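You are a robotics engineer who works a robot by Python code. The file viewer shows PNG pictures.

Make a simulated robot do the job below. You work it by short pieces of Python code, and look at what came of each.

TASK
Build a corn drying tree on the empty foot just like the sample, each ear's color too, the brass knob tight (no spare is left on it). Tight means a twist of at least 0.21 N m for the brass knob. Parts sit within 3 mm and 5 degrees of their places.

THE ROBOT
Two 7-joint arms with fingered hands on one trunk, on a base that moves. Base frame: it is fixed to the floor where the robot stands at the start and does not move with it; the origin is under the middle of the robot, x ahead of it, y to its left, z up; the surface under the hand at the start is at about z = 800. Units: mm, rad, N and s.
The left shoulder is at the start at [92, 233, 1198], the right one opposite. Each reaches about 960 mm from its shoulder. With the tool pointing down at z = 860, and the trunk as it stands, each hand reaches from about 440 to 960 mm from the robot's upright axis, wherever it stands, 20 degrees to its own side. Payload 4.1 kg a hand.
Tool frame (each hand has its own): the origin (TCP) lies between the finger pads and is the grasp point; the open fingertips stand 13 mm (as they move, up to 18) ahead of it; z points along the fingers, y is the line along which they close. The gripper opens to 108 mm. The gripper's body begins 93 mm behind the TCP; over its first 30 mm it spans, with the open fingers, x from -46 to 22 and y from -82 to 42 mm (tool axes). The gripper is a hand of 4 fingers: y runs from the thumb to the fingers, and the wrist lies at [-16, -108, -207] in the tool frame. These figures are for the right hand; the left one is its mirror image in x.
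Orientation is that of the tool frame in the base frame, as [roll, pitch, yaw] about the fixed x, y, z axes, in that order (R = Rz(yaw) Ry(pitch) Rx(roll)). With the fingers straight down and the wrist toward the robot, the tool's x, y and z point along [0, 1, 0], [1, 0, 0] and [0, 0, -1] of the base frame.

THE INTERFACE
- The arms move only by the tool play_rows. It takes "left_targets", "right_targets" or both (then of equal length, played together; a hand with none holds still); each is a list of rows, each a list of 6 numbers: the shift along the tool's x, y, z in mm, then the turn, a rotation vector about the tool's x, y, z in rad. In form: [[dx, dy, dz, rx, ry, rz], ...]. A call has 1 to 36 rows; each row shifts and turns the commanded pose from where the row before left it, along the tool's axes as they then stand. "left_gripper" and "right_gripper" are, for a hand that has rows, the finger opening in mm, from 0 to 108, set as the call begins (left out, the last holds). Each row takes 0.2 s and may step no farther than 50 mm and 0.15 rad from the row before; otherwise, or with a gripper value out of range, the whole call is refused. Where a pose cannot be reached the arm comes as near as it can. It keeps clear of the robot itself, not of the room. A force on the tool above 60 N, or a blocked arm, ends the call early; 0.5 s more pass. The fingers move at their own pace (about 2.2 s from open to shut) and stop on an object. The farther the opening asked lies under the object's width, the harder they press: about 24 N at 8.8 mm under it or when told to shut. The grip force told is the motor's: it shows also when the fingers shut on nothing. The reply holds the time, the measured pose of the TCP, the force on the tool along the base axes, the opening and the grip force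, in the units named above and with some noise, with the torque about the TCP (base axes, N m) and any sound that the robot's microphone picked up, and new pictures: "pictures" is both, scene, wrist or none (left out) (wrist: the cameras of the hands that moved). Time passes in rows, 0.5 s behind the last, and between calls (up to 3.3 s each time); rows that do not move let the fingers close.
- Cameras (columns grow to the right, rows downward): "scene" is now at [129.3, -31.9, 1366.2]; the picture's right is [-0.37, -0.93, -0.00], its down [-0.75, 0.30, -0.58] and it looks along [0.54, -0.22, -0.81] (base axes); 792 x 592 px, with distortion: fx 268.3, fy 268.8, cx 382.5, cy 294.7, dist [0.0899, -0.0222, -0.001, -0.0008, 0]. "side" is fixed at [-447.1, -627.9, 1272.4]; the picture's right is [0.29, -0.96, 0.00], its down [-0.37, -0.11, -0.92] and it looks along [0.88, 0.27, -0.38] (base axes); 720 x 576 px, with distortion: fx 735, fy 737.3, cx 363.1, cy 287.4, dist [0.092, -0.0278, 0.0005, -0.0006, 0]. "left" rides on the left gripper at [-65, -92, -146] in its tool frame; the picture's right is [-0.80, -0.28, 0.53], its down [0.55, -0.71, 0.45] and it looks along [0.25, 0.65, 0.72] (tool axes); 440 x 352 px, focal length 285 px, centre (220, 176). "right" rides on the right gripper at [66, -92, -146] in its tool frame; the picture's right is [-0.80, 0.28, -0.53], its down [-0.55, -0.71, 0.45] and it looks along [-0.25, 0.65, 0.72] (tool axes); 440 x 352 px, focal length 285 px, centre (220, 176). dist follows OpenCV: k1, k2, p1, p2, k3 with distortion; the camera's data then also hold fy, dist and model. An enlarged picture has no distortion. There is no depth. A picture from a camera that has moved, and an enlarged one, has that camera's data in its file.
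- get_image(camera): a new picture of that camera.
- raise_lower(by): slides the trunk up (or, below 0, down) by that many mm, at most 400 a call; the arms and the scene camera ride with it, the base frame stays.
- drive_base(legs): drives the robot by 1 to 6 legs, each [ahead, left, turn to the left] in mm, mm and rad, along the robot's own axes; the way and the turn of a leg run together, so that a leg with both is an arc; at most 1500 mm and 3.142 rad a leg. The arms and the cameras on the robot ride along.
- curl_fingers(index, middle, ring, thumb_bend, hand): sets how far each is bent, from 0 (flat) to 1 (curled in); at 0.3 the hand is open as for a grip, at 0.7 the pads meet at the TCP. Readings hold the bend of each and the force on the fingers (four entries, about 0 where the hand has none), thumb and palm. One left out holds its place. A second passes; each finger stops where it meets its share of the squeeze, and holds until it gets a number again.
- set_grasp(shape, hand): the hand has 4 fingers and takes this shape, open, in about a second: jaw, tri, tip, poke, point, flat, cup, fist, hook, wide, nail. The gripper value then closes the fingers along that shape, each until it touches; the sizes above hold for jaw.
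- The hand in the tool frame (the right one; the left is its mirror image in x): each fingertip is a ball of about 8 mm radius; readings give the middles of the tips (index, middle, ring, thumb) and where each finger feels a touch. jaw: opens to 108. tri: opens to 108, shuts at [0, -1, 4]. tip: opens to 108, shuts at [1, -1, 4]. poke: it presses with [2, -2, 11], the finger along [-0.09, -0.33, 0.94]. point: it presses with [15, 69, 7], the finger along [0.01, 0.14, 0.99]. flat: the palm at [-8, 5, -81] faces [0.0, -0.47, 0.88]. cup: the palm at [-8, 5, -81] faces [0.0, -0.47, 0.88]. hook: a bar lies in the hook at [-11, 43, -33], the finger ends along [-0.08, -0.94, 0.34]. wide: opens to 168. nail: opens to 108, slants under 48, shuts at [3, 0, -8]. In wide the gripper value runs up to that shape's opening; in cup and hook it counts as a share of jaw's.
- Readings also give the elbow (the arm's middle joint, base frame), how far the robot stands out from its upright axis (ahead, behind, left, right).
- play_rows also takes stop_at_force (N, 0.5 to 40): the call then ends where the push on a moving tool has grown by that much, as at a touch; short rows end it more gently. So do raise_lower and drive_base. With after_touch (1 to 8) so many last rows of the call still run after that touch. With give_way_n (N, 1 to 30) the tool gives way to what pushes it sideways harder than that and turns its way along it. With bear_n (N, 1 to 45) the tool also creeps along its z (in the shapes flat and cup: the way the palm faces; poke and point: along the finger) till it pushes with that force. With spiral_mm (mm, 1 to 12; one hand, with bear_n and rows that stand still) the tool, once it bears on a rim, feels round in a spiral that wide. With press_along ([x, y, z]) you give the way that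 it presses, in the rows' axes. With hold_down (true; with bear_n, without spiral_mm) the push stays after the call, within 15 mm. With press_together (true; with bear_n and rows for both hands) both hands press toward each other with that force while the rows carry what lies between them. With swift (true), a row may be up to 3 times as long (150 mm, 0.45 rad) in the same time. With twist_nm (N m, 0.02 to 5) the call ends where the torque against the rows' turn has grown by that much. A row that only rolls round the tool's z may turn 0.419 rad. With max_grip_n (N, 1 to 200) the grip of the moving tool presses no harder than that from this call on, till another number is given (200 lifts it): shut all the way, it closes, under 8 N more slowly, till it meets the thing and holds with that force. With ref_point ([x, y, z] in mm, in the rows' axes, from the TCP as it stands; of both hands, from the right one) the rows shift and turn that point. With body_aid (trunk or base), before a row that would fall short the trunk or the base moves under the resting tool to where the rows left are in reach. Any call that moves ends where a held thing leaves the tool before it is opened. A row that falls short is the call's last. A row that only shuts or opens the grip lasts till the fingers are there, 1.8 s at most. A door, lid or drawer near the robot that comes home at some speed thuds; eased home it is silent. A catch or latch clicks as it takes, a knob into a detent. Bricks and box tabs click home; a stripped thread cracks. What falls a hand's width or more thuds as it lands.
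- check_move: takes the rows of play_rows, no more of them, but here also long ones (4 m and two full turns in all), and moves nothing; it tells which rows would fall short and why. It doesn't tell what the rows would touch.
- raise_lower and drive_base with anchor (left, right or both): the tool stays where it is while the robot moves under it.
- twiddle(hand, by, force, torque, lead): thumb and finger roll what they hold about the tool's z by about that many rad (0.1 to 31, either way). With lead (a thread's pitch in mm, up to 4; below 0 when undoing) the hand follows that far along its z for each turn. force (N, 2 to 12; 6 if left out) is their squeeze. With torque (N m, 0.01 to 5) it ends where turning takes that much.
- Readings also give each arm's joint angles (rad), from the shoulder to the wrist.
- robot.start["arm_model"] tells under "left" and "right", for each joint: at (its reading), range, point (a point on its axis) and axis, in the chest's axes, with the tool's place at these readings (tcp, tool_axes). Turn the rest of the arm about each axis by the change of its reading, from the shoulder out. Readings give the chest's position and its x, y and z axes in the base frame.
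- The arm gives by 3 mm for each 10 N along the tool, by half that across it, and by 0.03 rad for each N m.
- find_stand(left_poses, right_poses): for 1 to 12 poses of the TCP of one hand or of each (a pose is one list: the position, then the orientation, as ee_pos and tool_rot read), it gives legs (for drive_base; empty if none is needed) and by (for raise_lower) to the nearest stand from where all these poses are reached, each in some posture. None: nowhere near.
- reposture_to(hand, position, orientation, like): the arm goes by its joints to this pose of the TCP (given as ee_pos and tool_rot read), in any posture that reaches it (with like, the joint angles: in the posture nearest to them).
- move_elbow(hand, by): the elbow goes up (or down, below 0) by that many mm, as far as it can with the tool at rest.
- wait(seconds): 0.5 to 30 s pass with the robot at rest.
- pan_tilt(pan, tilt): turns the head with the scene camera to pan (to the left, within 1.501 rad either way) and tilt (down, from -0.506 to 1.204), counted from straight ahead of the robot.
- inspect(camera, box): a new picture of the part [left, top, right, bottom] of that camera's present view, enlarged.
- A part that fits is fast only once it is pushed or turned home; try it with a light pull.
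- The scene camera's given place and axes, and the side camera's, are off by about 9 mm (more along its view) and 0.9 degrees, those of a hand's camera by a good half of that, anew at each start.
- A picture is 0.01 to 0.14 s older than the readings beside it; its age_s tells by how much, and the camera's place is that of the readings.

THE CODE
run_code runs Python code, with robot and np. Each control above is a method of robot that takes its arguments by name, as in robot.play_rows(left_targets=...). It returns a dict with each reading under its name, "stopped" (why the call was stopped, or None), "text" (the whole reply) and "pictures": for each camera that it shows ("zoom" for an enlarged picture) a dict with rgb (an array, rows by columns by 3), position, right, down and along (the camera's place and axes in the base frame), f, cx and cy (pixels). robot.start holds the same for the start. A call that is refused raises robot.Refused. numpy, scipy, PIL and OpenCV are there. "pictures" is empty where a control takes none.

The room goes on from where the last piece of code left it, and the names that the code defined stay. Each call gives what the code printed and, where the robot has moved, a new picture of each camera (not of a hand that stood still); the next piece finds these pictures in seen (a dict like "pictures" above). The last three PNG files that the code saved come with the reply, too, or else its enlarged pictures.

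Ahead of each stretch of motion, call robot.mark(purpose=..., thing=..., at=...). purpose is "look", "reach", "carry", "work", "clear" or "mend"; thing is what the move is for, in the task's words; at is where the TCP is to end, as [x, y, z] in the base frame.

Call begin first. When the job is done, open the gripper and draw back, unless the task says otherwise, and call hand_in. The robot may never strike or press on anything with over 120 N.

Request:
begin()

```text
The code runs in /workdir/runs/start0.
time_s: 0.0
left_ee_pos: [674.7, -6.0, 1116.9]
left_tool_rot: [-3.141, -0.002, 1.571]
left_ft_force: [0.3, -0.3, -0.1]
left_wrist_torque: [-0.01, 0.0, 0.0]
left_opening: 107.8
left_grasp_force: 0.0
left_shape: jaw
left_bend: [0.3, 0.3, 0.3, 0.3]
left_finger forces: [0.0, 0.0, 0.0, 0.0, 0.0, 0.0]
left_fingertips: [[-9.0, 61.2, 4.1], [10.1, 60.8, 4.0], [27.4, 62.0, -0.3], [7.5, -61.2, 1.8]]
left_joint angles: [1.614, 0.675, -1.189, 1.84, 1.098, -1.59, 1.475]
left_elbow: [457.5, 334.1, 1257.0]
right_ee_pos: [420.7, -443.4, 1056.5]
right_tool_rot: [-3.14, -0.002, 1.572]
right_ft_force: [-0.3, 0.5, -0.3]
right_wrist_torque: [0.01, -0.01, 0.0]
right_opening: 107.7
right_grasp_force: 0.2
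right_shape: jaw
right_bend: [0.3, 0.3, 0.3, 0.3]
right_finger forces: [0.1, 0.1, 0.1, 0.1, 0.1, 0.0]
right_fingertips: [[9.2, 61.2, 4.4], [-10.4, 62.2, 3.6], [-27.6, 62.2, 0.4], [-6.6, -60.7, 2.4]]
right_joint angles: [0.22, 2.56, -0.85, 2.466, 0.433, -0.072, 1.778]
right_elbow: [43.2, -471.5, 1485.9]
trunk travel left (down, up): [-683.0, 257.0]
robot x, y, heading: [1.4, 0.1, -0.0]
stands out: [756.0, 289.0, 390.0, 554.0]
chest position: [4.5, -2.2, 1175.7]
chest axes: [[1.0, 0.0, -0.0033], [0.0, 1.0, 0.0014], [0.0033, -0.0014, 1.0]]
head pan, tilt: [-0.382, 0.942]
at 0 s; pictures: scene, right, left, side
```

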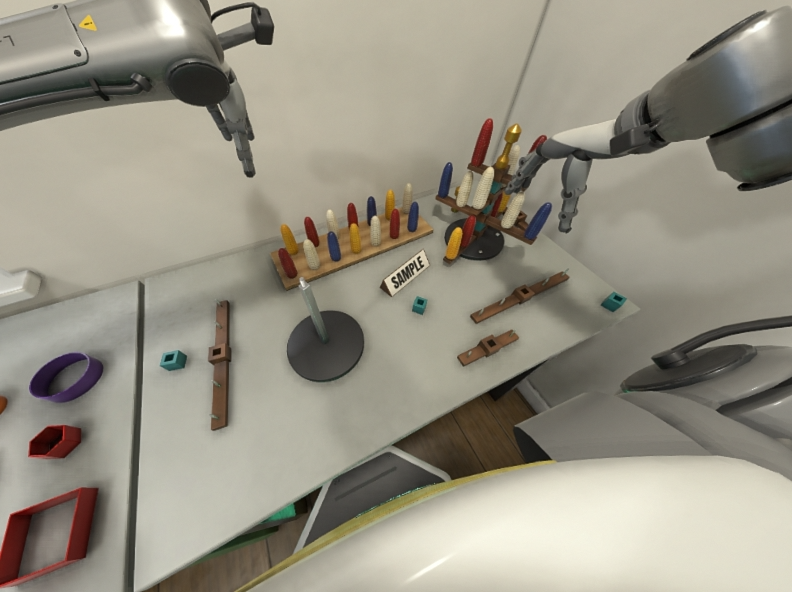

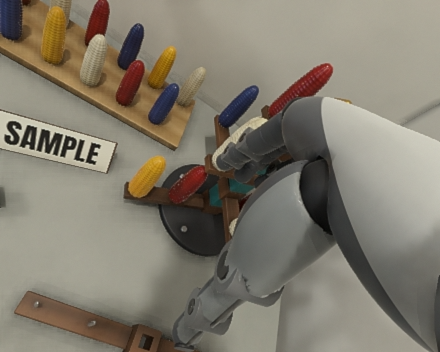

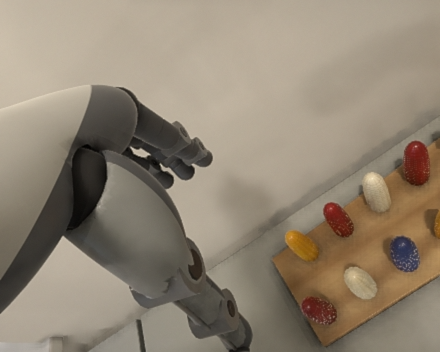

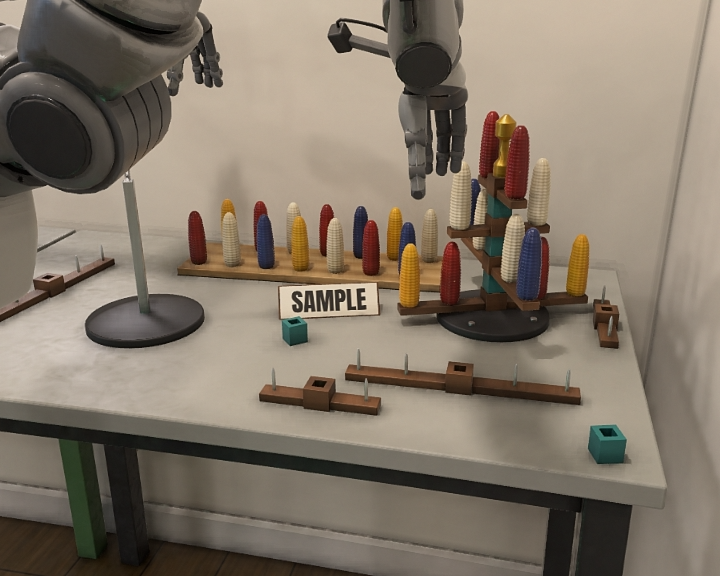

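```python
from PIL import Image
print(robot.start.keys())
for k,v in robot.start['pictures'].items():
    print(k,{a:b for a,b in v.items() if a!='rgb'})
print(robot.start['arm_model'])
def save(p,n):
    Image.fromarray(p['rgb']).save(n)
Z={}
def zoom(cam,box,name):
    r=robot.inspect(camera=cam,box=box)
    p=r['pictures']['zoom']
    Z[name]=p
    save(p,name+'.png')
    print(name,p['rgb'].shape,{a:b for a,b in p.items() if a!='rgb'})
    return p
zoom('side',[390,90,630,350],'s1')
zoom('scene',[420,105,570,275],'s2')
zoom('side',[170,180,460,320],'s3')
```

```text
dict_keys(['stopped', 'text', 'time_s', 'left_ee_pos', 'left_tool_rot', 'left_ft_force', 'left_wrist_torque', 'left_opening', 'left_grasp_force', 'left_shape', 'left_bend', 'left_finger forces', 'left_fingertips', 'left_joint angles', 'left_elbow', 'right_ee_pos', 'right_tool_rot', 'right_ft_force', 'right_wrist_torque', 'right_opening', 'right_grasp_force', 'right_shape', 'right_bend', 'right_finger forces', 'right_fingertips', 'right_joint angles', 'right_elbow', 'trunk travel left (down, up)', 'robot x, y, heading', 'stands out', 'chest position', 'chest axes', 'head pan, tilt', 'pictures', 'arm_model'])
scene {'position': array([ 129.3,  -31.9, 1366.2]), 'right': array([-3.732e-01, -9.278e-01, -1.000e-04]), 'down': array([-0.7528,  0.3029, -0.5844]), 'along': array([ 0.5422, -0.2181, -0.8115]), 'f': 268.3, 'cx': 382.5, 'cy': 294.7, 'fy': 268.8, 'dist': array([ 0.0899, -0.0222, -0.001 , -0.0008,  0.    ]), 'model': 'radial', 'age_s': 0.123}
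right {'position': array([ 327.8, -378.2, 1200.7]), 'right': array([ 0.2843, -0.7978,  0.5316]), 'down': array([-0.7067, -0.5491, -0.4463]), 'along': array([ 0.648 , -0.2488, -0.7199]), 'f': 285.1, 'cx': 220.0, 'cy': 176.0, 'age_s': 0.137}
left {'position': array([ 580.8,  -70.4, 1263.7]), 'right': array([-0.2831, -0.7978, -0.5324]), 'down': array([-0.7067,  0.5488, -0.4467]), 'along': array([ 0.6485,  0.2497, -0.7191]), 'f': 285.1, 'cx': 220.0, 'cy': 176.0, 'age_s': 0.125}
side {'position': array([-447.1, -627.9, 1272.4]), 'right': array([ 0.2911, -0.9567,  0.    ]), 'down': array([-0.3658, -0.1113, -0.924 ]), 'along': array([ 0.884 ,  0.269 , -0.3824]), 'f': 735.0, 'cx': 363.1, 'cy': 287.4, 'fy': 737.3, 'dist': array([ 0.092 , -0.0278,  0.0005, -0.0006,  0.    ]), 'model': 'radial', 'age_s': 0.123}
{'left': {'at': [1.61373, 0.67579, -1.1877, 1.8394, 1.09764, -1.58912, 1.47498], 'range': [[-1.15192, 2.96706], [-0.40143, 2.56563], [-2.56563, 2.56563], [0.03491, 2.51327], [-2.86234, 2.86234], [-2.00713, 2.00713], [-3.00197, 3.00197]], 'point': [[66.1, 167.3, 0.3], [87.8, 234.2, 21.9], [194.5, 273.1, 39.1], [453.7, 334.4, 82.8], [491.5, 231.7, 96.2], [557.9, 14.7, 152.2], [591.2, 14.6, 108.4]], 'axis': [[0.001, -0.9557, -0.2942], [-0.0461, -0.2939, 0.9547], [-0.9289, -0.339, -0.1492], [0.1801, -0.0614, -0.9817], [-0.0656, 0.9951, -0.0743], [-0.7916, -0.0972, -0.6033], [-0.6062, 0.0009, 0.7953]], 'slides': [False, False, False, False, False, False, False], 'tcp': [667.2, -1.8, -54.2], 'tool_axes': [[-0.0007, 1.0, -0.0018], [1.0, 0.0007, 0.0055], [0.0055, -0.0017, -1.0]]}, 'right': {'at': [0.21939, 2.55987, -0.8491, 2.4665, 0.43284, -0.07103, 1.77832], 'range': [[-1.15192, 2.96706], [-0.40143, 2.56563], [-2.56563, 2.56563], [0.03491, 2.51327], [-2.86234, 2.86234], [-2.00713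, 2.00713], [-3.00197, 3.00197]], 'point': [[66.1, -164.0, 0.7], [70.9, -237.5, 1.4], [54.7, -301.0, 95.7], [41.2, -467.5, 307.6], [120.0, -485.5, 232.7], [303.8, -456.6, 91.1], [337.1, -456.7, 47.3]], 'axis': [[-0.001, -0.9549, 0.2968], [-0.9753, -0.0646, -0.211], [-0.1411, -0.5529, 0.8212], [0.6201, 0.5973, 0.5086], [0.5925, 0.0685, -0.8027], [0.7786, 0.2071, 0.5923], [0.6056, -0.001, -0.7957]], 'slides': [False, False, False, False, False, False, False], 'tcp': [413.0, -440.7, -115.4], 'tool_axes': [[-0.0002, 1.0, -0.0015], [1.0, 0.0002, 0.0048], [0.0048, -0.0015, -1.0]]}}
s1 (579, 720, 3) {'position': array([-447.1, -627.9, 1272.4]), 'right': array([ 0.2911, -0.9567,  0.    ]), 'down': array([-0.3658, -0.1113, -0.924 ]), 'along': array([ 0.884 ,  0.269 , -0.3824]), 'f': 1648.6, 'cx': 33.9, 'cy': 438.7, 'age_s': 0.123}
s2 (588, 792, 3) {'position': array([ 129.3,  -31.9, 1366.2]), 'right': array([-3.732e-01, -9.278e-01, -1.000e-04]), 'down': array([-0.7528,  0.3029, -0.5844]), 'along': array([ 0.5422, -0.2181, -0.8115]), 'f': 965.7, 'cx': 4.8, 'cy': 655.4, 'age_s': 0.123}
s3 (579, 720, 3) {'position': array([-447.1, -627.9, 1272.4]), 'right': array([ 0.2911, -0.9567,  0.    ]), 'down': array([-0.3658, -0.1113, -0.924 ]), 'along': array([ 0.884 ,  0.269 , -0.3824]), 'f': 1834.1, 'cx': 478.5, 'cy': 381.9, 'age_s': 0.123}
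at 0 s; pictures: s1.png, s2.png, s3.png
```

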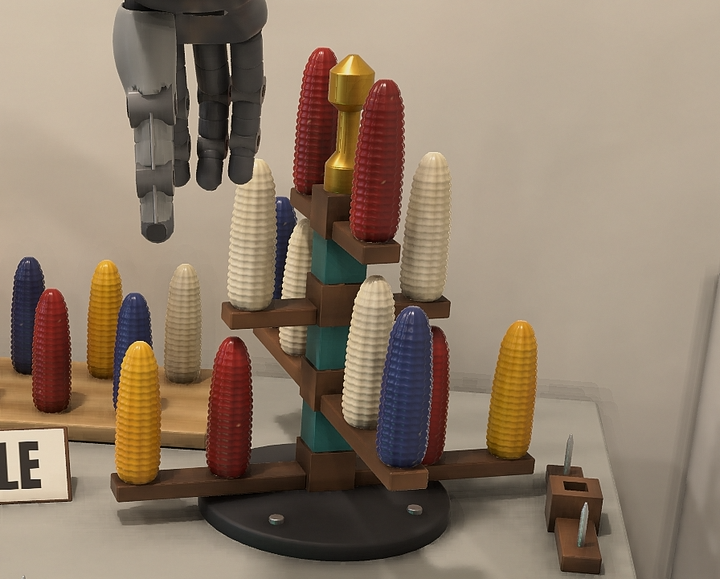

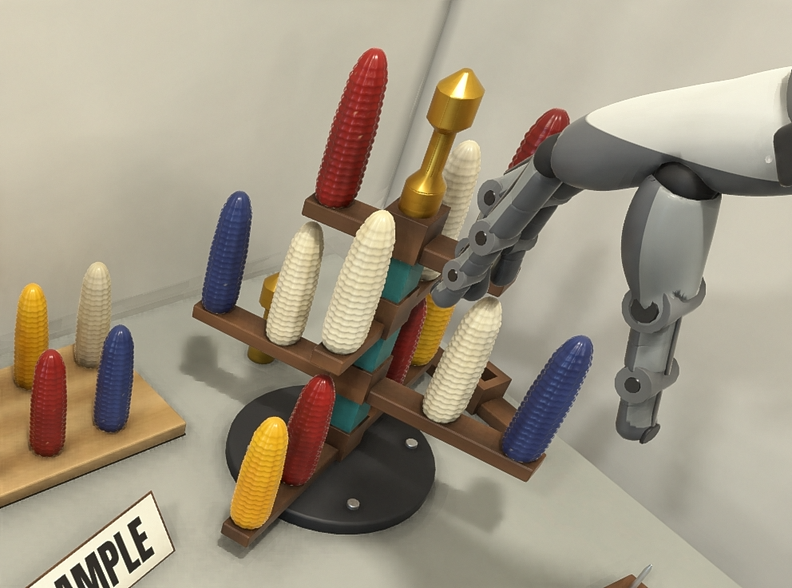

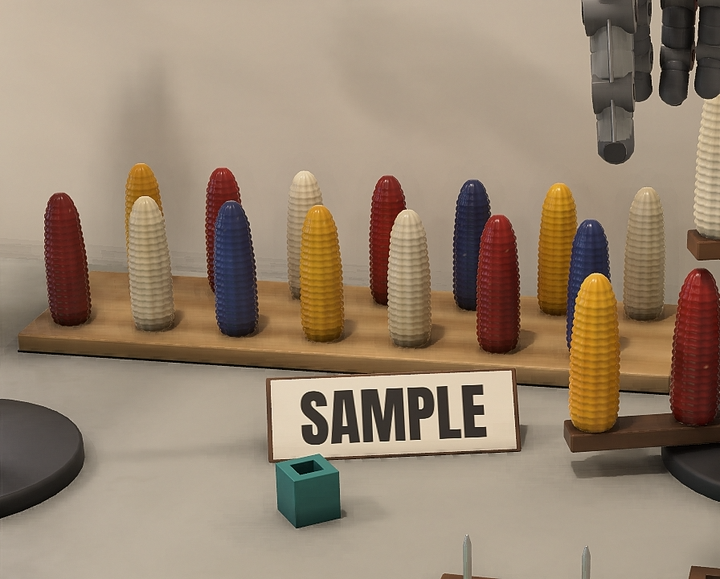

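```python
zoom('scene',[270,255,400,390],'s4')
zoom('scene',[440,255,640,375],'s5')
zoom('scene',[140,290,280,440],'s6')
```

```text
s4 (588, 792, 3) {'position': array([ 129.3,  -31.9, 1366.2]), 'right': array([-3.732e-01, -9.278e-01, -1.000e-04]), 'down': array([-0.7528,  0.3029, -0.5844]), 'along': array([ 0.5422, -0.2181, -0.8115]), 'f': 1179.1, 'cx': 600.6, 'cy': 173.5, 'age_s': 0.123}
s5 (588, 792, 3) {'position': array([ 129.3,  -31.9, 1366.2]), 'right': array([-3.732e-01, -9.278e-01, -1.000e-04]), 'down': array([-0.7528,  0.3029, -0.5844]), 'along': array([ 0.5422, -0.2181, -0.8115]), 'f': 1138.3, 'cx': -241.6, 'cy': 208.9, 'age_s': 0.123}
s6 (588, 792, 3) {'position': array([ 129.3,  -31.9, 1366.2]), 'right': array([-3.732e-01, -9.278e-01, -1.000e-04]), 'down': array([-0.7528,  0.3029, -0.5844]), 'along': array([ 0.5422, -0.2181, -0.8115]), 'f': 1086.4, 'cx': 1061.8, 'cy': 18.5, 'age_s': 0.123}
at 0 s; pictures: s4.png, s5.png, s6.png
```

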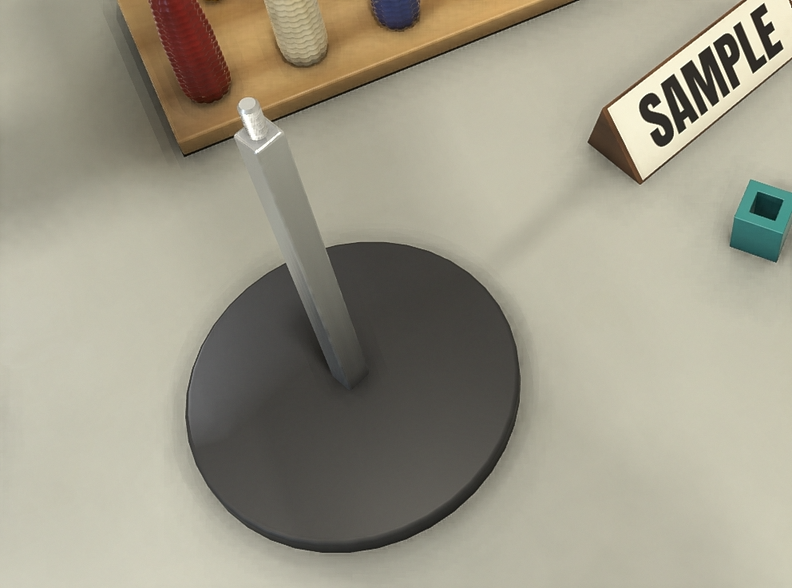

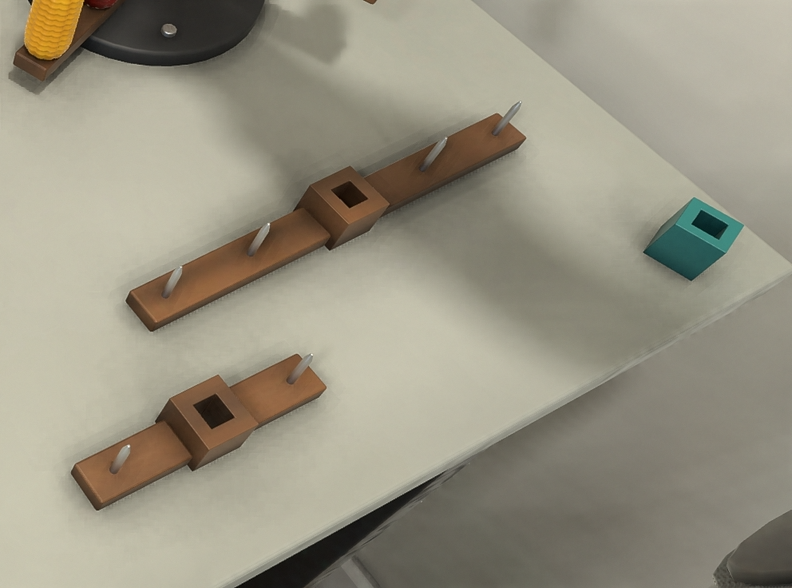

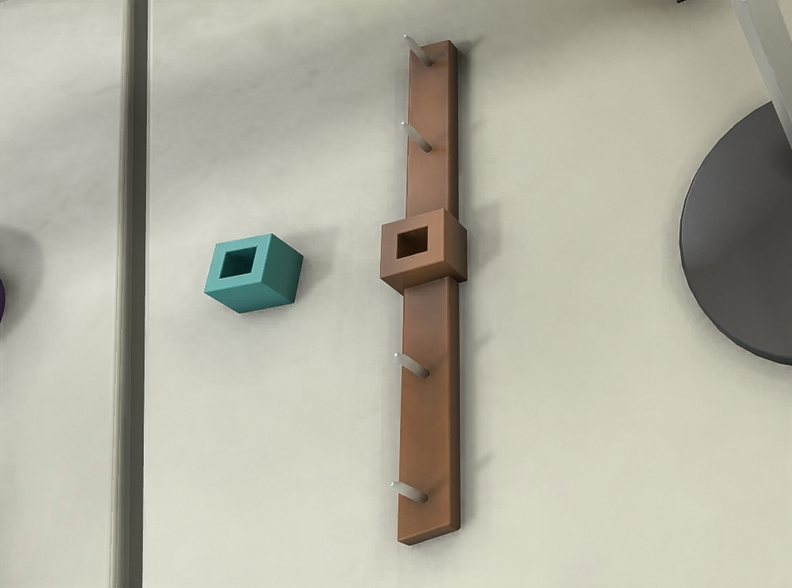

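```python
zoom('side',[40,155,240,355],'s7')
zoom('side',[250,300,450,430],'s8')
zoom('side',[480,270,660,480],'s9')
```

```text
s7 (579, 720, 3) {'position': array([-447.1, -627.9, 1272.4]), 'right': array([ 0.2911, -0.9567,  0.    ]), 'down': array([-0.3658, -0.1113, -0.924 ]), 'along': array([ 0.884 ,  0.269 , -0.3824]), 'f': 2142.3, 'cx': 1001.3, 'cy': 382.6, 'age_s': 0.123}
s8 (579, 720, 3) {'position': array([-447.1, -627.9, 1272.4]), 'right': array([ 0.2911, -0.9567,  0.    ]), 'down': array([-0.3658, -0.1113, -0.924 ]), 'along': array([ 0.884 ,  0.269 , -0.3824]), 'f': 2651.1, 'cx': 406.9, 'cy': 11.2, 'age_s': 0.123}
s9 (579, 720, 3) {'position': array([-447.1, -627.9, 1272.4]), 'right': array([ 0.2911, -0.9567,  0.    ]), 'down': array([-0.3658, -0.1113, -0.924 ]), 'along': array([ 0.884 ,  0.269 , -0.3824]), 'f': 2047.8, 'cx': -209.8, 'cy': 48.1, 'age_s': 0.123}
at 0 s; pictures: s7.png, s8.png, s9.png
```

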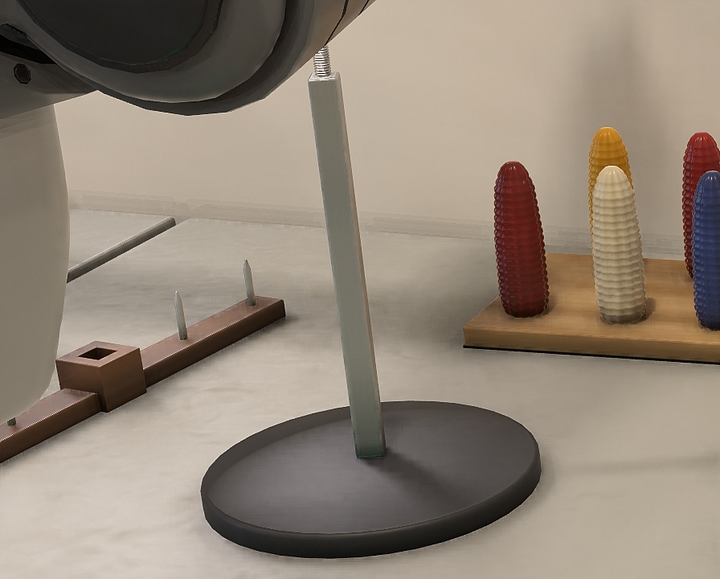

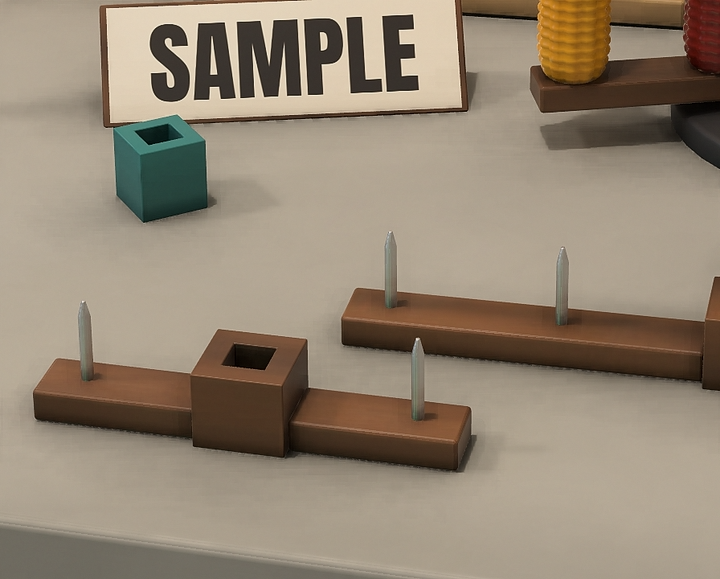

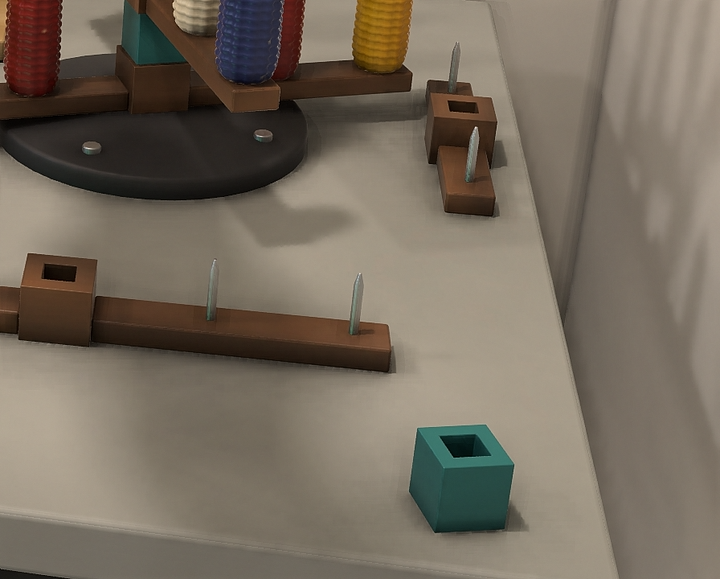

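```python
import cv2
from scipy.spatial.transform import Rotation as Rot
from scipy.optimize import least_squares
np.set_printoptions(precision=2,suppress=True,linewidth=160)
def camR(p):
    R=np.array([p['right'],p['down'],p['along']],float)
    u,s,vt=np.linalg.svd(R); return u@vt
def Kof(p):
    return np.array([[p['f'],0,p['cx']],[0,p.get('fy',p['f']),p['cy']],[0,0,1.]])
def proj(p,X):
    X=np.atleast_2d(np.array(X,float))
    c=(X-p['position'])@camR(p).T
    x=c[:,0]/c[:,2]; y=c[:,1]/c[:,2]
    if 'dist' in p:
        k1,k2,p1,p2,k3=p['dist']; r2=x*x+y*y
        d=1+k1*r2+k2*r2**2+k3*r2**3
        x,y=x*d+2*p1*x*y+p2*(r2+2*x*x), y*d+p1*(r2+2*y*y)+2*p2*x*y
    return np.stack([p['f']*x+p['cx'],p.get('fy',p['f'])*y+p['cy']],1)
def ray(p,uv):
    uv=np.array(uv,float).reshape(-1,1,2)
    n=cv2.undistortPointsIter(uv,Kof(p),np.array(p.get('dist',np.zeros(5))),None,None,(3,50,1e-9)).reshape(-1,2)
    d=np.c_[n,np.ones(len(n))]@camR(p)
    return d/np.linalg.norm(d,axis=1,keepdims=True)
def onz(p,uv,z):
    d=ray(p,uv); t=(z-p['position'][2])/d[:,2]
    return (p['position']+d*t[:,None]).squeeze()
def tri(*obs):
    A=np.zeros((3,3));b=np.zeros(3);L=[]
    for p,uv in obs:
        d=ray(p,uv)[0];M=np.eye(3)-np.outer(d,d);A+=M;b+=M@p['position'];L.append((M,p['position']))
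    X=np.linalg.solve(A,b)
    return X,[round(float(np.linalg.norm(M@(X-o))),1) for M,o in L]
def ortho(p,z,xr,yr,s=1.0,grid=100):
    xs=np.arange(xr[1],xr[0],-s);ys=np.arange(yr[1],yr[0],-s)
    Y,X=np.meshgrid(ys,xs)
    uv=proj(p,np.c_[X.ravel(),Y.ravel(),np.full(X.size,z)]).astype(np.float32)
    im=cv2.remap(p['rgb'],uv[:,0].reshape(X.shape),uv[:,1].reshape(X.shape),cv2.INTER_CUBIC)
    im=np.ascontiguousarray(im)
    if grid:
        for x in range(int(np.ceil(xr[0]/grid)*grid),int(xr[1]),grid):
            r=int((xr[1]-x)/s);cv2.line(im,(0,r),(im.shape[1],r),(0,120,255),1);cv2.putText(im,str(x),(2,r-2),0,0.4,(255,0,0),1)
        for y in range(int(np.ceil(yr[0]/grid)*grid),int(yr[1]),grid):
            c=int((yr[1]-y)/s);cv2.line(im,(c,0),(c,im.shape[0]),(0,120,255),1);cv2.putText(im,str(y),(c+2,12),0,0.4,(255,0,0),1)
    return im
S0=robot.start['pictures']
Image.fromarray(ortho(S0['scene'],800,(100,950),(-850,450),1.2)).save('o1.png')
Image.fromarray(ortho(S0['side'],800,(100,950),(-850,450),1.2)).save('o2.png')
print(tri((Z['s4'],(258,136)),(Z['s7'],(324,77))))
print(tri((Z['s4'],(350,378)),(Z['s7'],(370,452))))
print(tri((Z['s5'],(213,410)),(Z['s8'],(250,357))))
print(tri((Z['s5'],(349,194)),(Z['s9'],(60,272))))
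print(tri((Z['s5'],(710,224)),(Z['s9'],(464,446))))
print(tri((Z['s4'],(766,205)),(Z['s8'],(159,134))))
print(tri((Z['s6'],(412,243)),(Z['s7'],(98,353))))
print(tri((Z['s2'],(467,69)),(Z['s1'],(353,55))))
print(tri((Z['s2'],(353,504)),(Z['s1'],(277,518))))
print(tri((Z['s2'],(412,443)),(Z['s1'],(415,509))))
```

```text
(array([ 433.45,  -13.89, 1010.21]), [1.3, 1.3])
(array([430.2 , -14.37, 810.7 ]), [2.6, 2.6])
(array([ 284.01, -349.89,  823.16]), [0.4, 0.4])
(array([ 371.18, -506.53,  823.96]), [0.1, 0.1])
(array([ 273.68, -681.73,  827.39]), [0.7, 0.7])
(array([ 437.66, -255.27,  824.04]), [0.5, 0.5])
(array([490.02, 200.56, 818.8 ]), [3.3, 3.3])
(array([ 599.52, -516.43, 1103.05]), [1.5, 1.5])
(array([ 535.19, -495.25,  810.92]), [0.4, 0.4])
(array([ 576.36, -580.87,  811.23]), [0.2, 0.2])
at 0 s; pictures: o1.png, o2.png
```

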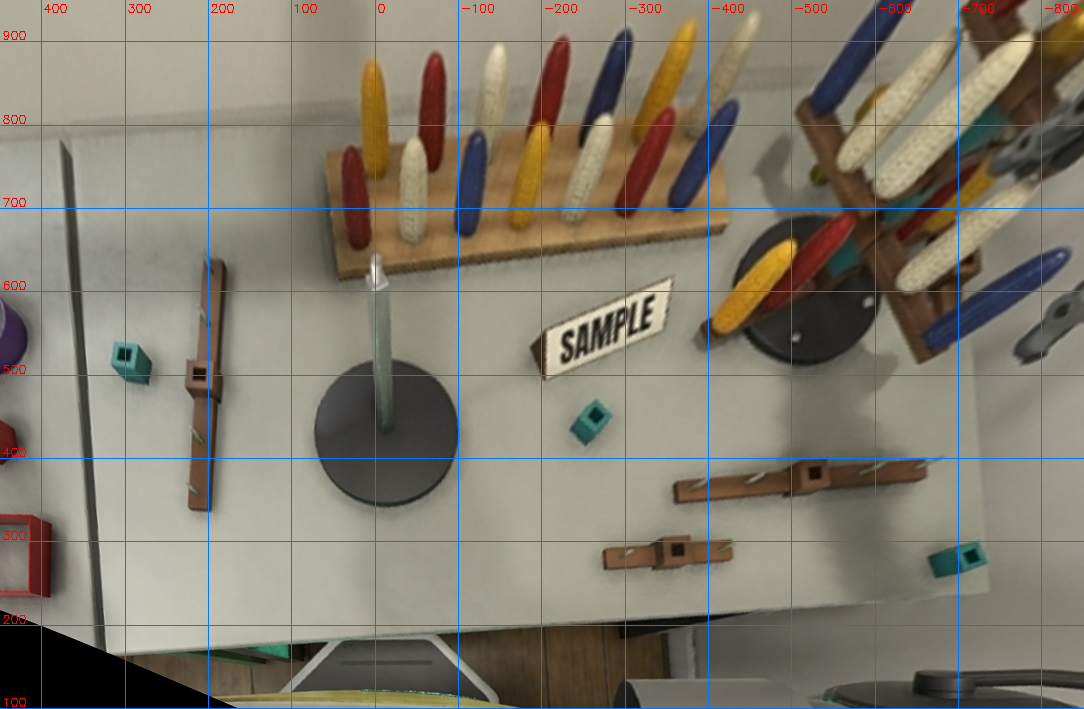

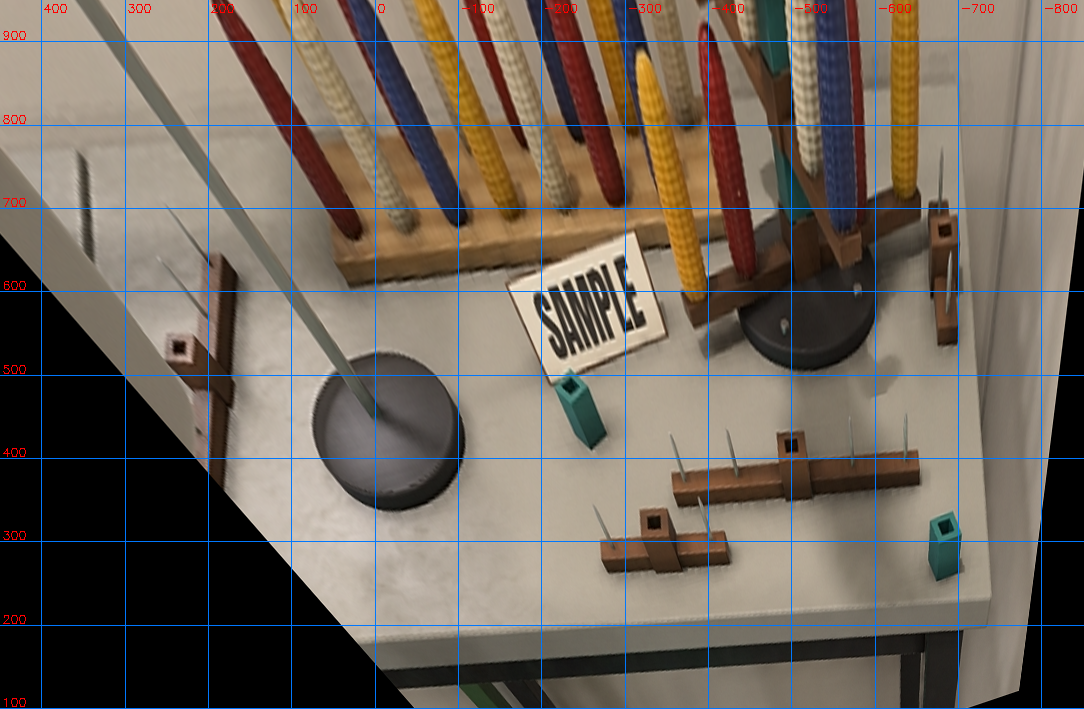

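```python
zoom('scene',[430,150,529,224],'k1')
zoom('right',[150,60,350,260],'k2')
zoom('side',[385,100,505,210],'k3')
```

```text
k1 (588, 792, 3) {'position': array([ 129.3,  -31.9, 1366.2]), 'right': array([-0.37, -0.93, -0.  ]), 'down': array([-0.75,  0.3 , -0.58]), 'along': array([ 0.54, -0.22, -0.81]), 'f': 2185.9, 'cx': -373.9, 'cy': 1146.1, 'age_s': 0.123}
k2 (352, 440, 3) {'position': array([ 327.8, -378.2, 1200.7]), 'right': array([ 0.28, -0.8 ,  0.53]), 'down': array([-0.71, -0.55, -0.45]), 'along': array([ 0.65, -0.25, -0.72]), 'f': 501.8, 'cx': 167.2, 'cy': 204.2, 'age_s': 0.137}
k3 (579, 720, 3) {'position': array([-447.1, -627.9, 1272.4]), 'right': array([ 0.29, -0.96,  0.  ]), 'down': array([-0.37, -0.11, -0.92]), 'along': array([ 0.88,  0.27, -0.38]), 'f': 3903.9, 'cx': -73.5, 'cy': 986.9, 'age_s': 0.123}
at 0 s; pictures: k1.png, k2.png, k3.png
```

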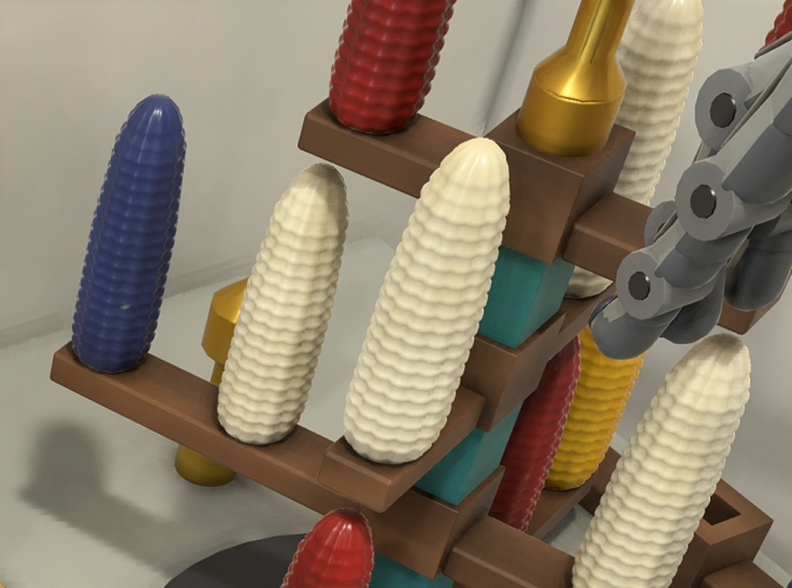

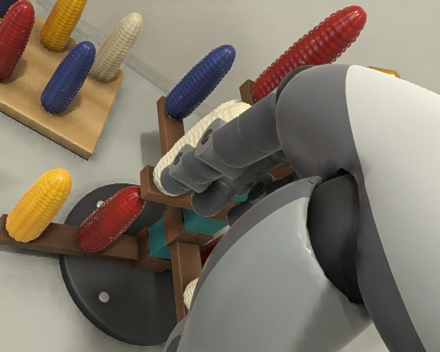

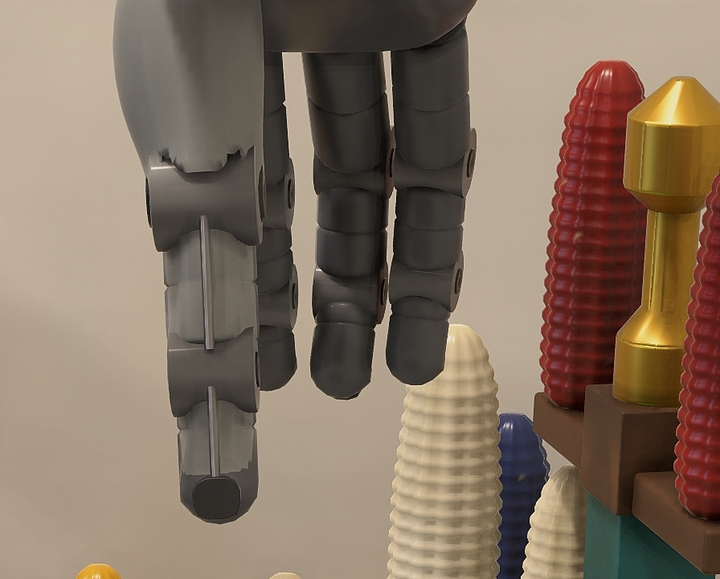

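```python
def zoomat(cam,X,name,mag=6,base=None):
    p=(base or CUR)[cam]
    u,v=proj(p,X)[0]
    H,W=p['rgb'].shape[:2]
    w,h=W/mag/2,H/mag/2
    u=np.clip(u,w,W-w);v=np.clip(v,h,H-h)
    r=robot.inspect(camera=cam,box=[int(round(u-w)),int(round(v-h)),int(round(u+w)),int(round(v+h))])
    q=r['pictures']['zoom'];q['cam']=cam;Z[name]=q;save(q,name+'.png');return q
CUR=dict(S0)
zoomat('scene',[433,-14,1005],'p1',12)
zoomat('side',[433,-14,1005],'p2',12)
zoomat('scene',[431,-14,812],'p3',7)
```

```text
at 0 s; pictures: p1.png, p2.png, p3.png
```

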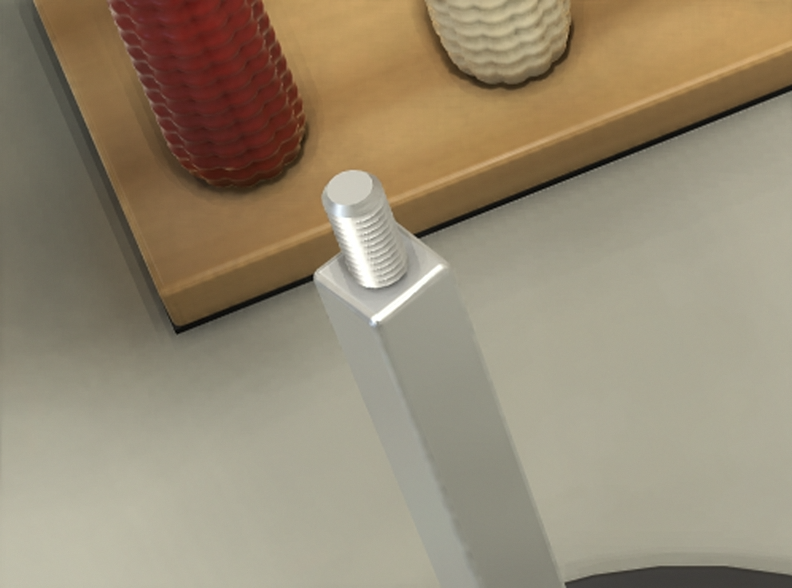

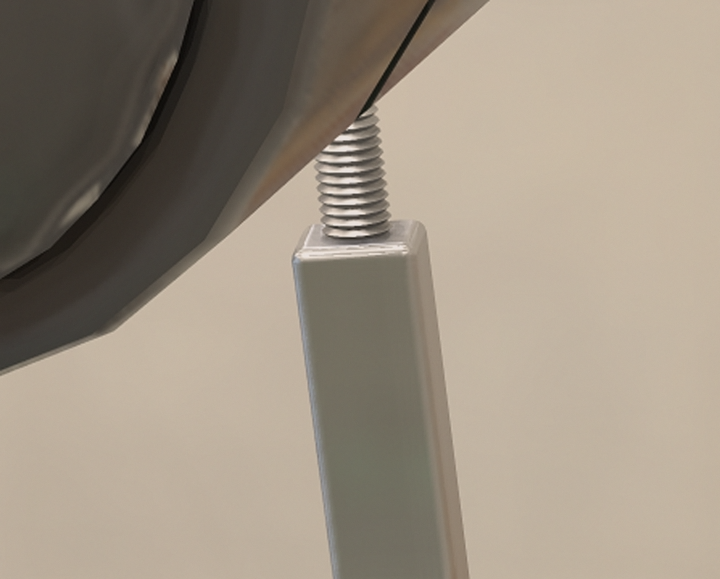

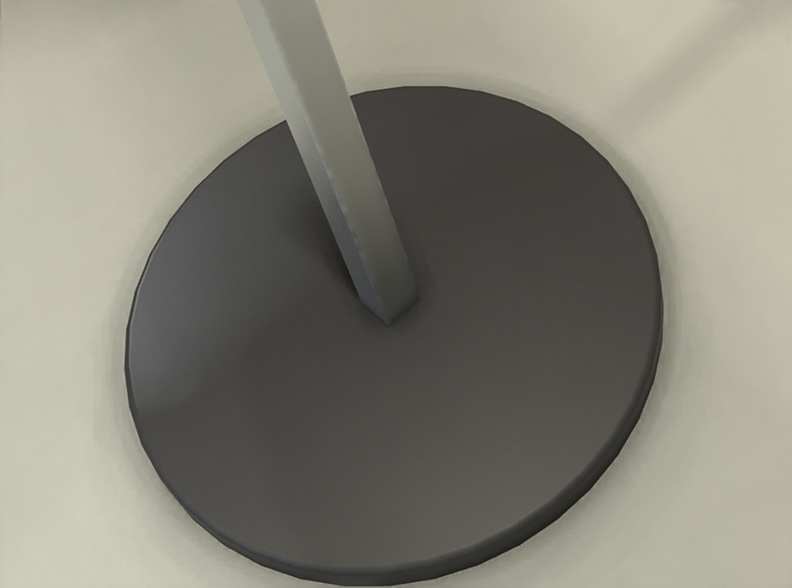

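```python
P=onz(Z['p1'],[(313,275),(376,326),(452,266)],1010);print(P,np.linalg.norm(np.diff(P,axis=0),axis=1),np.degrees(np.arctan2(*np.diff(P,axis=0)[:,1::-1].T)))
P=onz(Z['p2'],[(292,260),(417,254),(426,222),(311,226)],1010);print(P,np.linalg.norm(np.diff(P,axis=0),axis=1),np.degrees(np.arctan2(*np.diff(P,axis=0)[:,1::-1].T)))
zoomat('scene',[437,-255,812],'a1',12)
zoomat('scene',[273,-681,812],'a2',12)
zoomat('scene',[510,285,812],'a3',12)
```

```text
[[ 436.11   -4.57 1010.  ]
 [ 424.07  -10.79 1010.  ]
 [ 430.46  -22.86 1010.  ]] [13.55 13.65] [-152.66  -62.12]
[[ 427.68   -9.69 1010.  ]
 [ 434.34  -22.06 1010.  ]
 [ 447.79  -14.57 1010.  ]
 [ 442.18   -2.65 1010.  ]] [14.05 15.39 13.19] [-61.67  29.09 115.22]
at 0 s; pictures: a1.png, a2.png, a3.png
```

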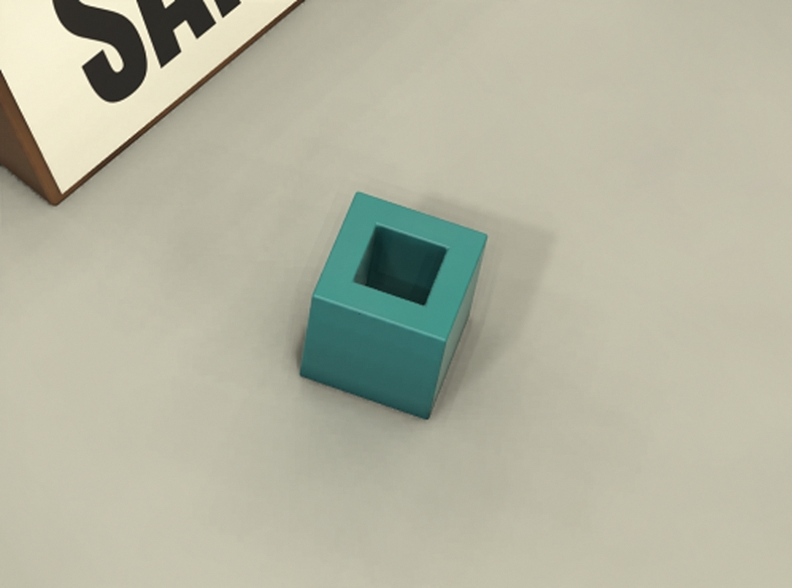

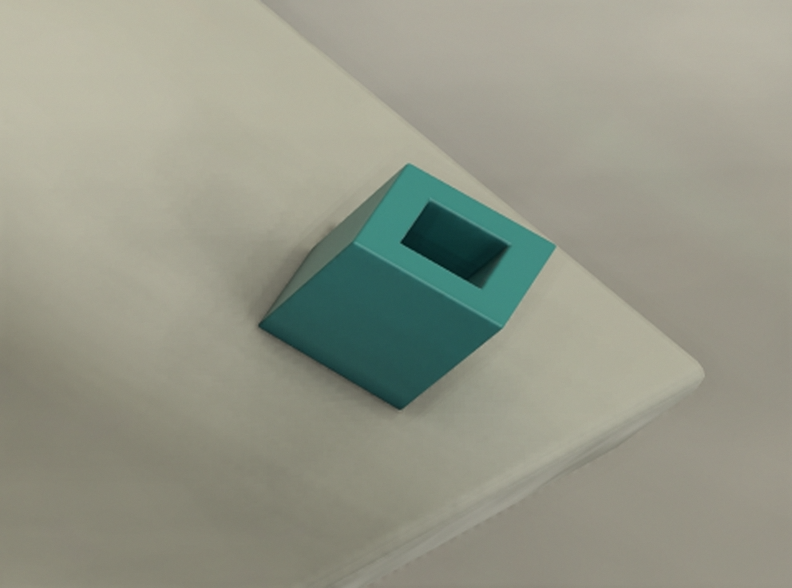

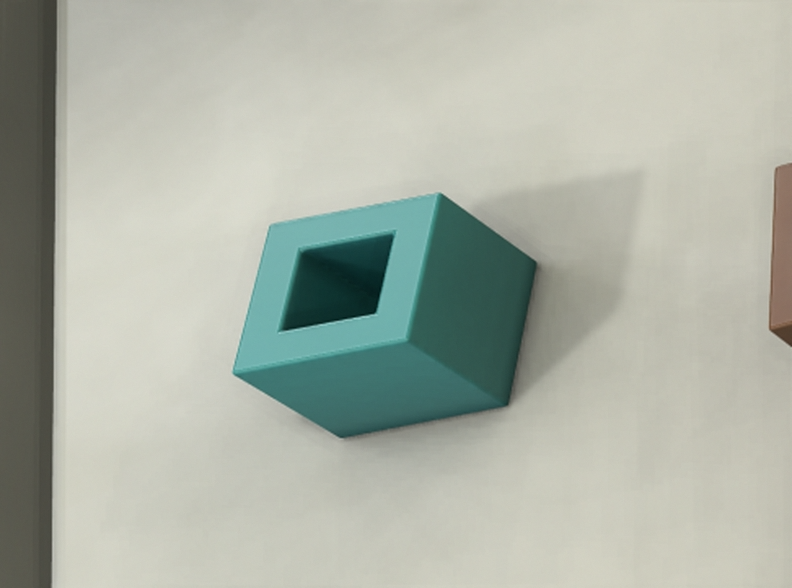

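```python
zoomat('side',[437,-255,812],'b1',10)
zoomat('side',[273,-681,812],'b2',10)
zoomat('side',[620,-685,815],'b3',7)
```

```text
at 0 s; pictures: b1.png, b2.png, b3.png
```

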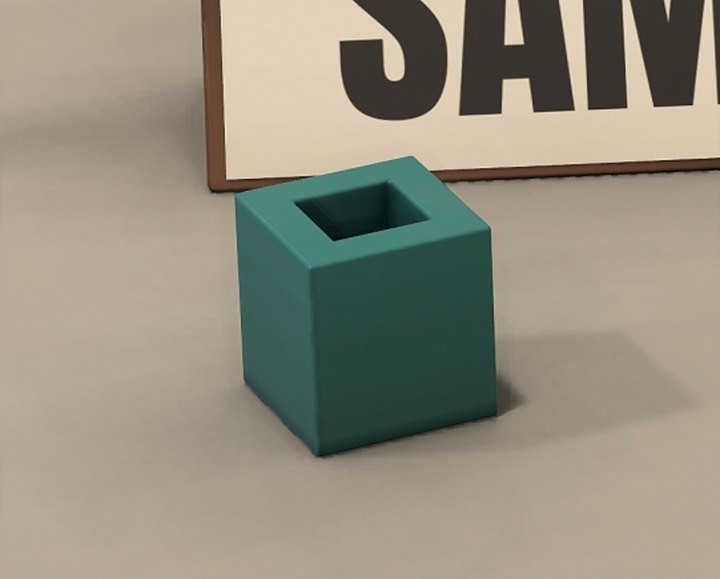

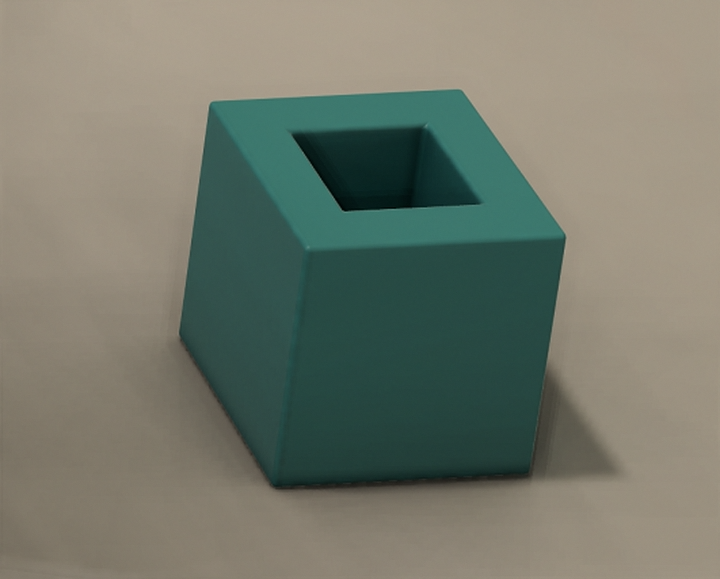

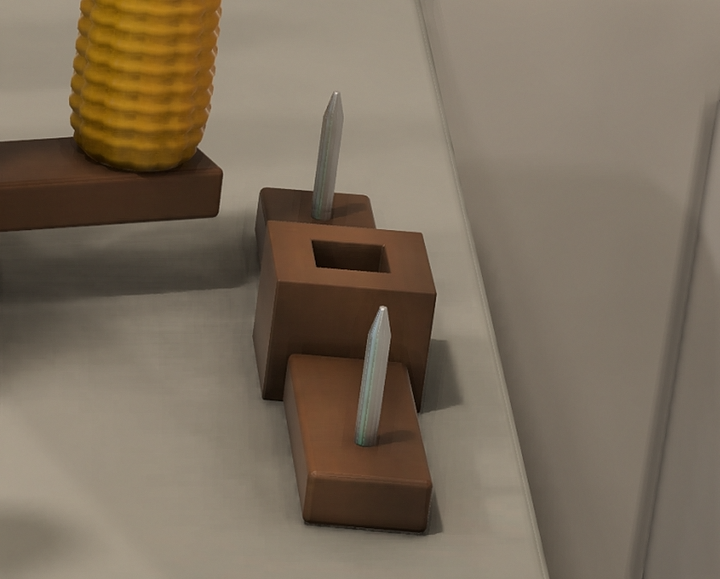

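```python
def Rof(rpy): return Rot.from_euler('xyz',rpy).as_matrix()
def tips(r,h):
    return np.array(r[h+'_ee_pos'])+np.array(r[h+'_fingertips'])@Rof(r[h+'_tool_rot']).T
R0=robot.start
for h in ['left','right']:
    print(h,tips(R0,h))
zoomat('scene',[700,0,1120],'f1',7)
zoomat('scene',[420,-440,1060],'f2',7)
zoomat('side',[700,0,1120],'f3',7)
def mark_pts(name,pts,out=None,col=(255,0,255),r=3,p=None):
    p=p or Z[name];im=p['rgb'].copy()
    for u,v in proj(p,pts):
        cv2.circle(im,(int(round(u*16)),int(round(v*16))),int(r*16),col,1,cv2.LINE_AA,4)
    Image.fromarray(im).save((out or name)+'.png')
mark_pts('f1',tips(R0,'left'));mark_pts('f2',tips(R0,'right'));mark_pts('f3',tips(R0,'left'))
print(proj(Z['k3'],tips(R0,'right')))
for n,h in [('f1','left'),('f2','right'),('f3','left')]:print(n,proj(Z[n],tips(R0,h)))
```

```text
left [[ 735.9   -14.98 1112.75]
 [ 735.5     4.12 1112.88]
 [ 736.69   21.41 1117.22]
 [ 613.5     1.49 1115.15]]
right [[ 481.88 -434.12 1052.02]
 [ 482.91 -453.72 1052.78]
 [ 482.93 -470.92 1055.95]
 [ 360.   -450.07 1054.18]]
[[273.2  343.69]
 [352.94 345.07]
 [423.43 336.93]
 [226.08 462.77]]
f1 [[441.73 247.21]
 [369.6  259.86]
 [296.01 252.6 ]
 [431.66 477.57]]
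f2 [[224.69 194.52]
 [281.31 174.77]
 [335.96 151.27]
 [589.72 443.98]]
f3 [[486.02 303.92]
 [414.81 300.7 ]
 [352.45 279.44]
 [168.47 355.67]]
at 0 s; pictures: f1.png, f2.png, f3.png
```

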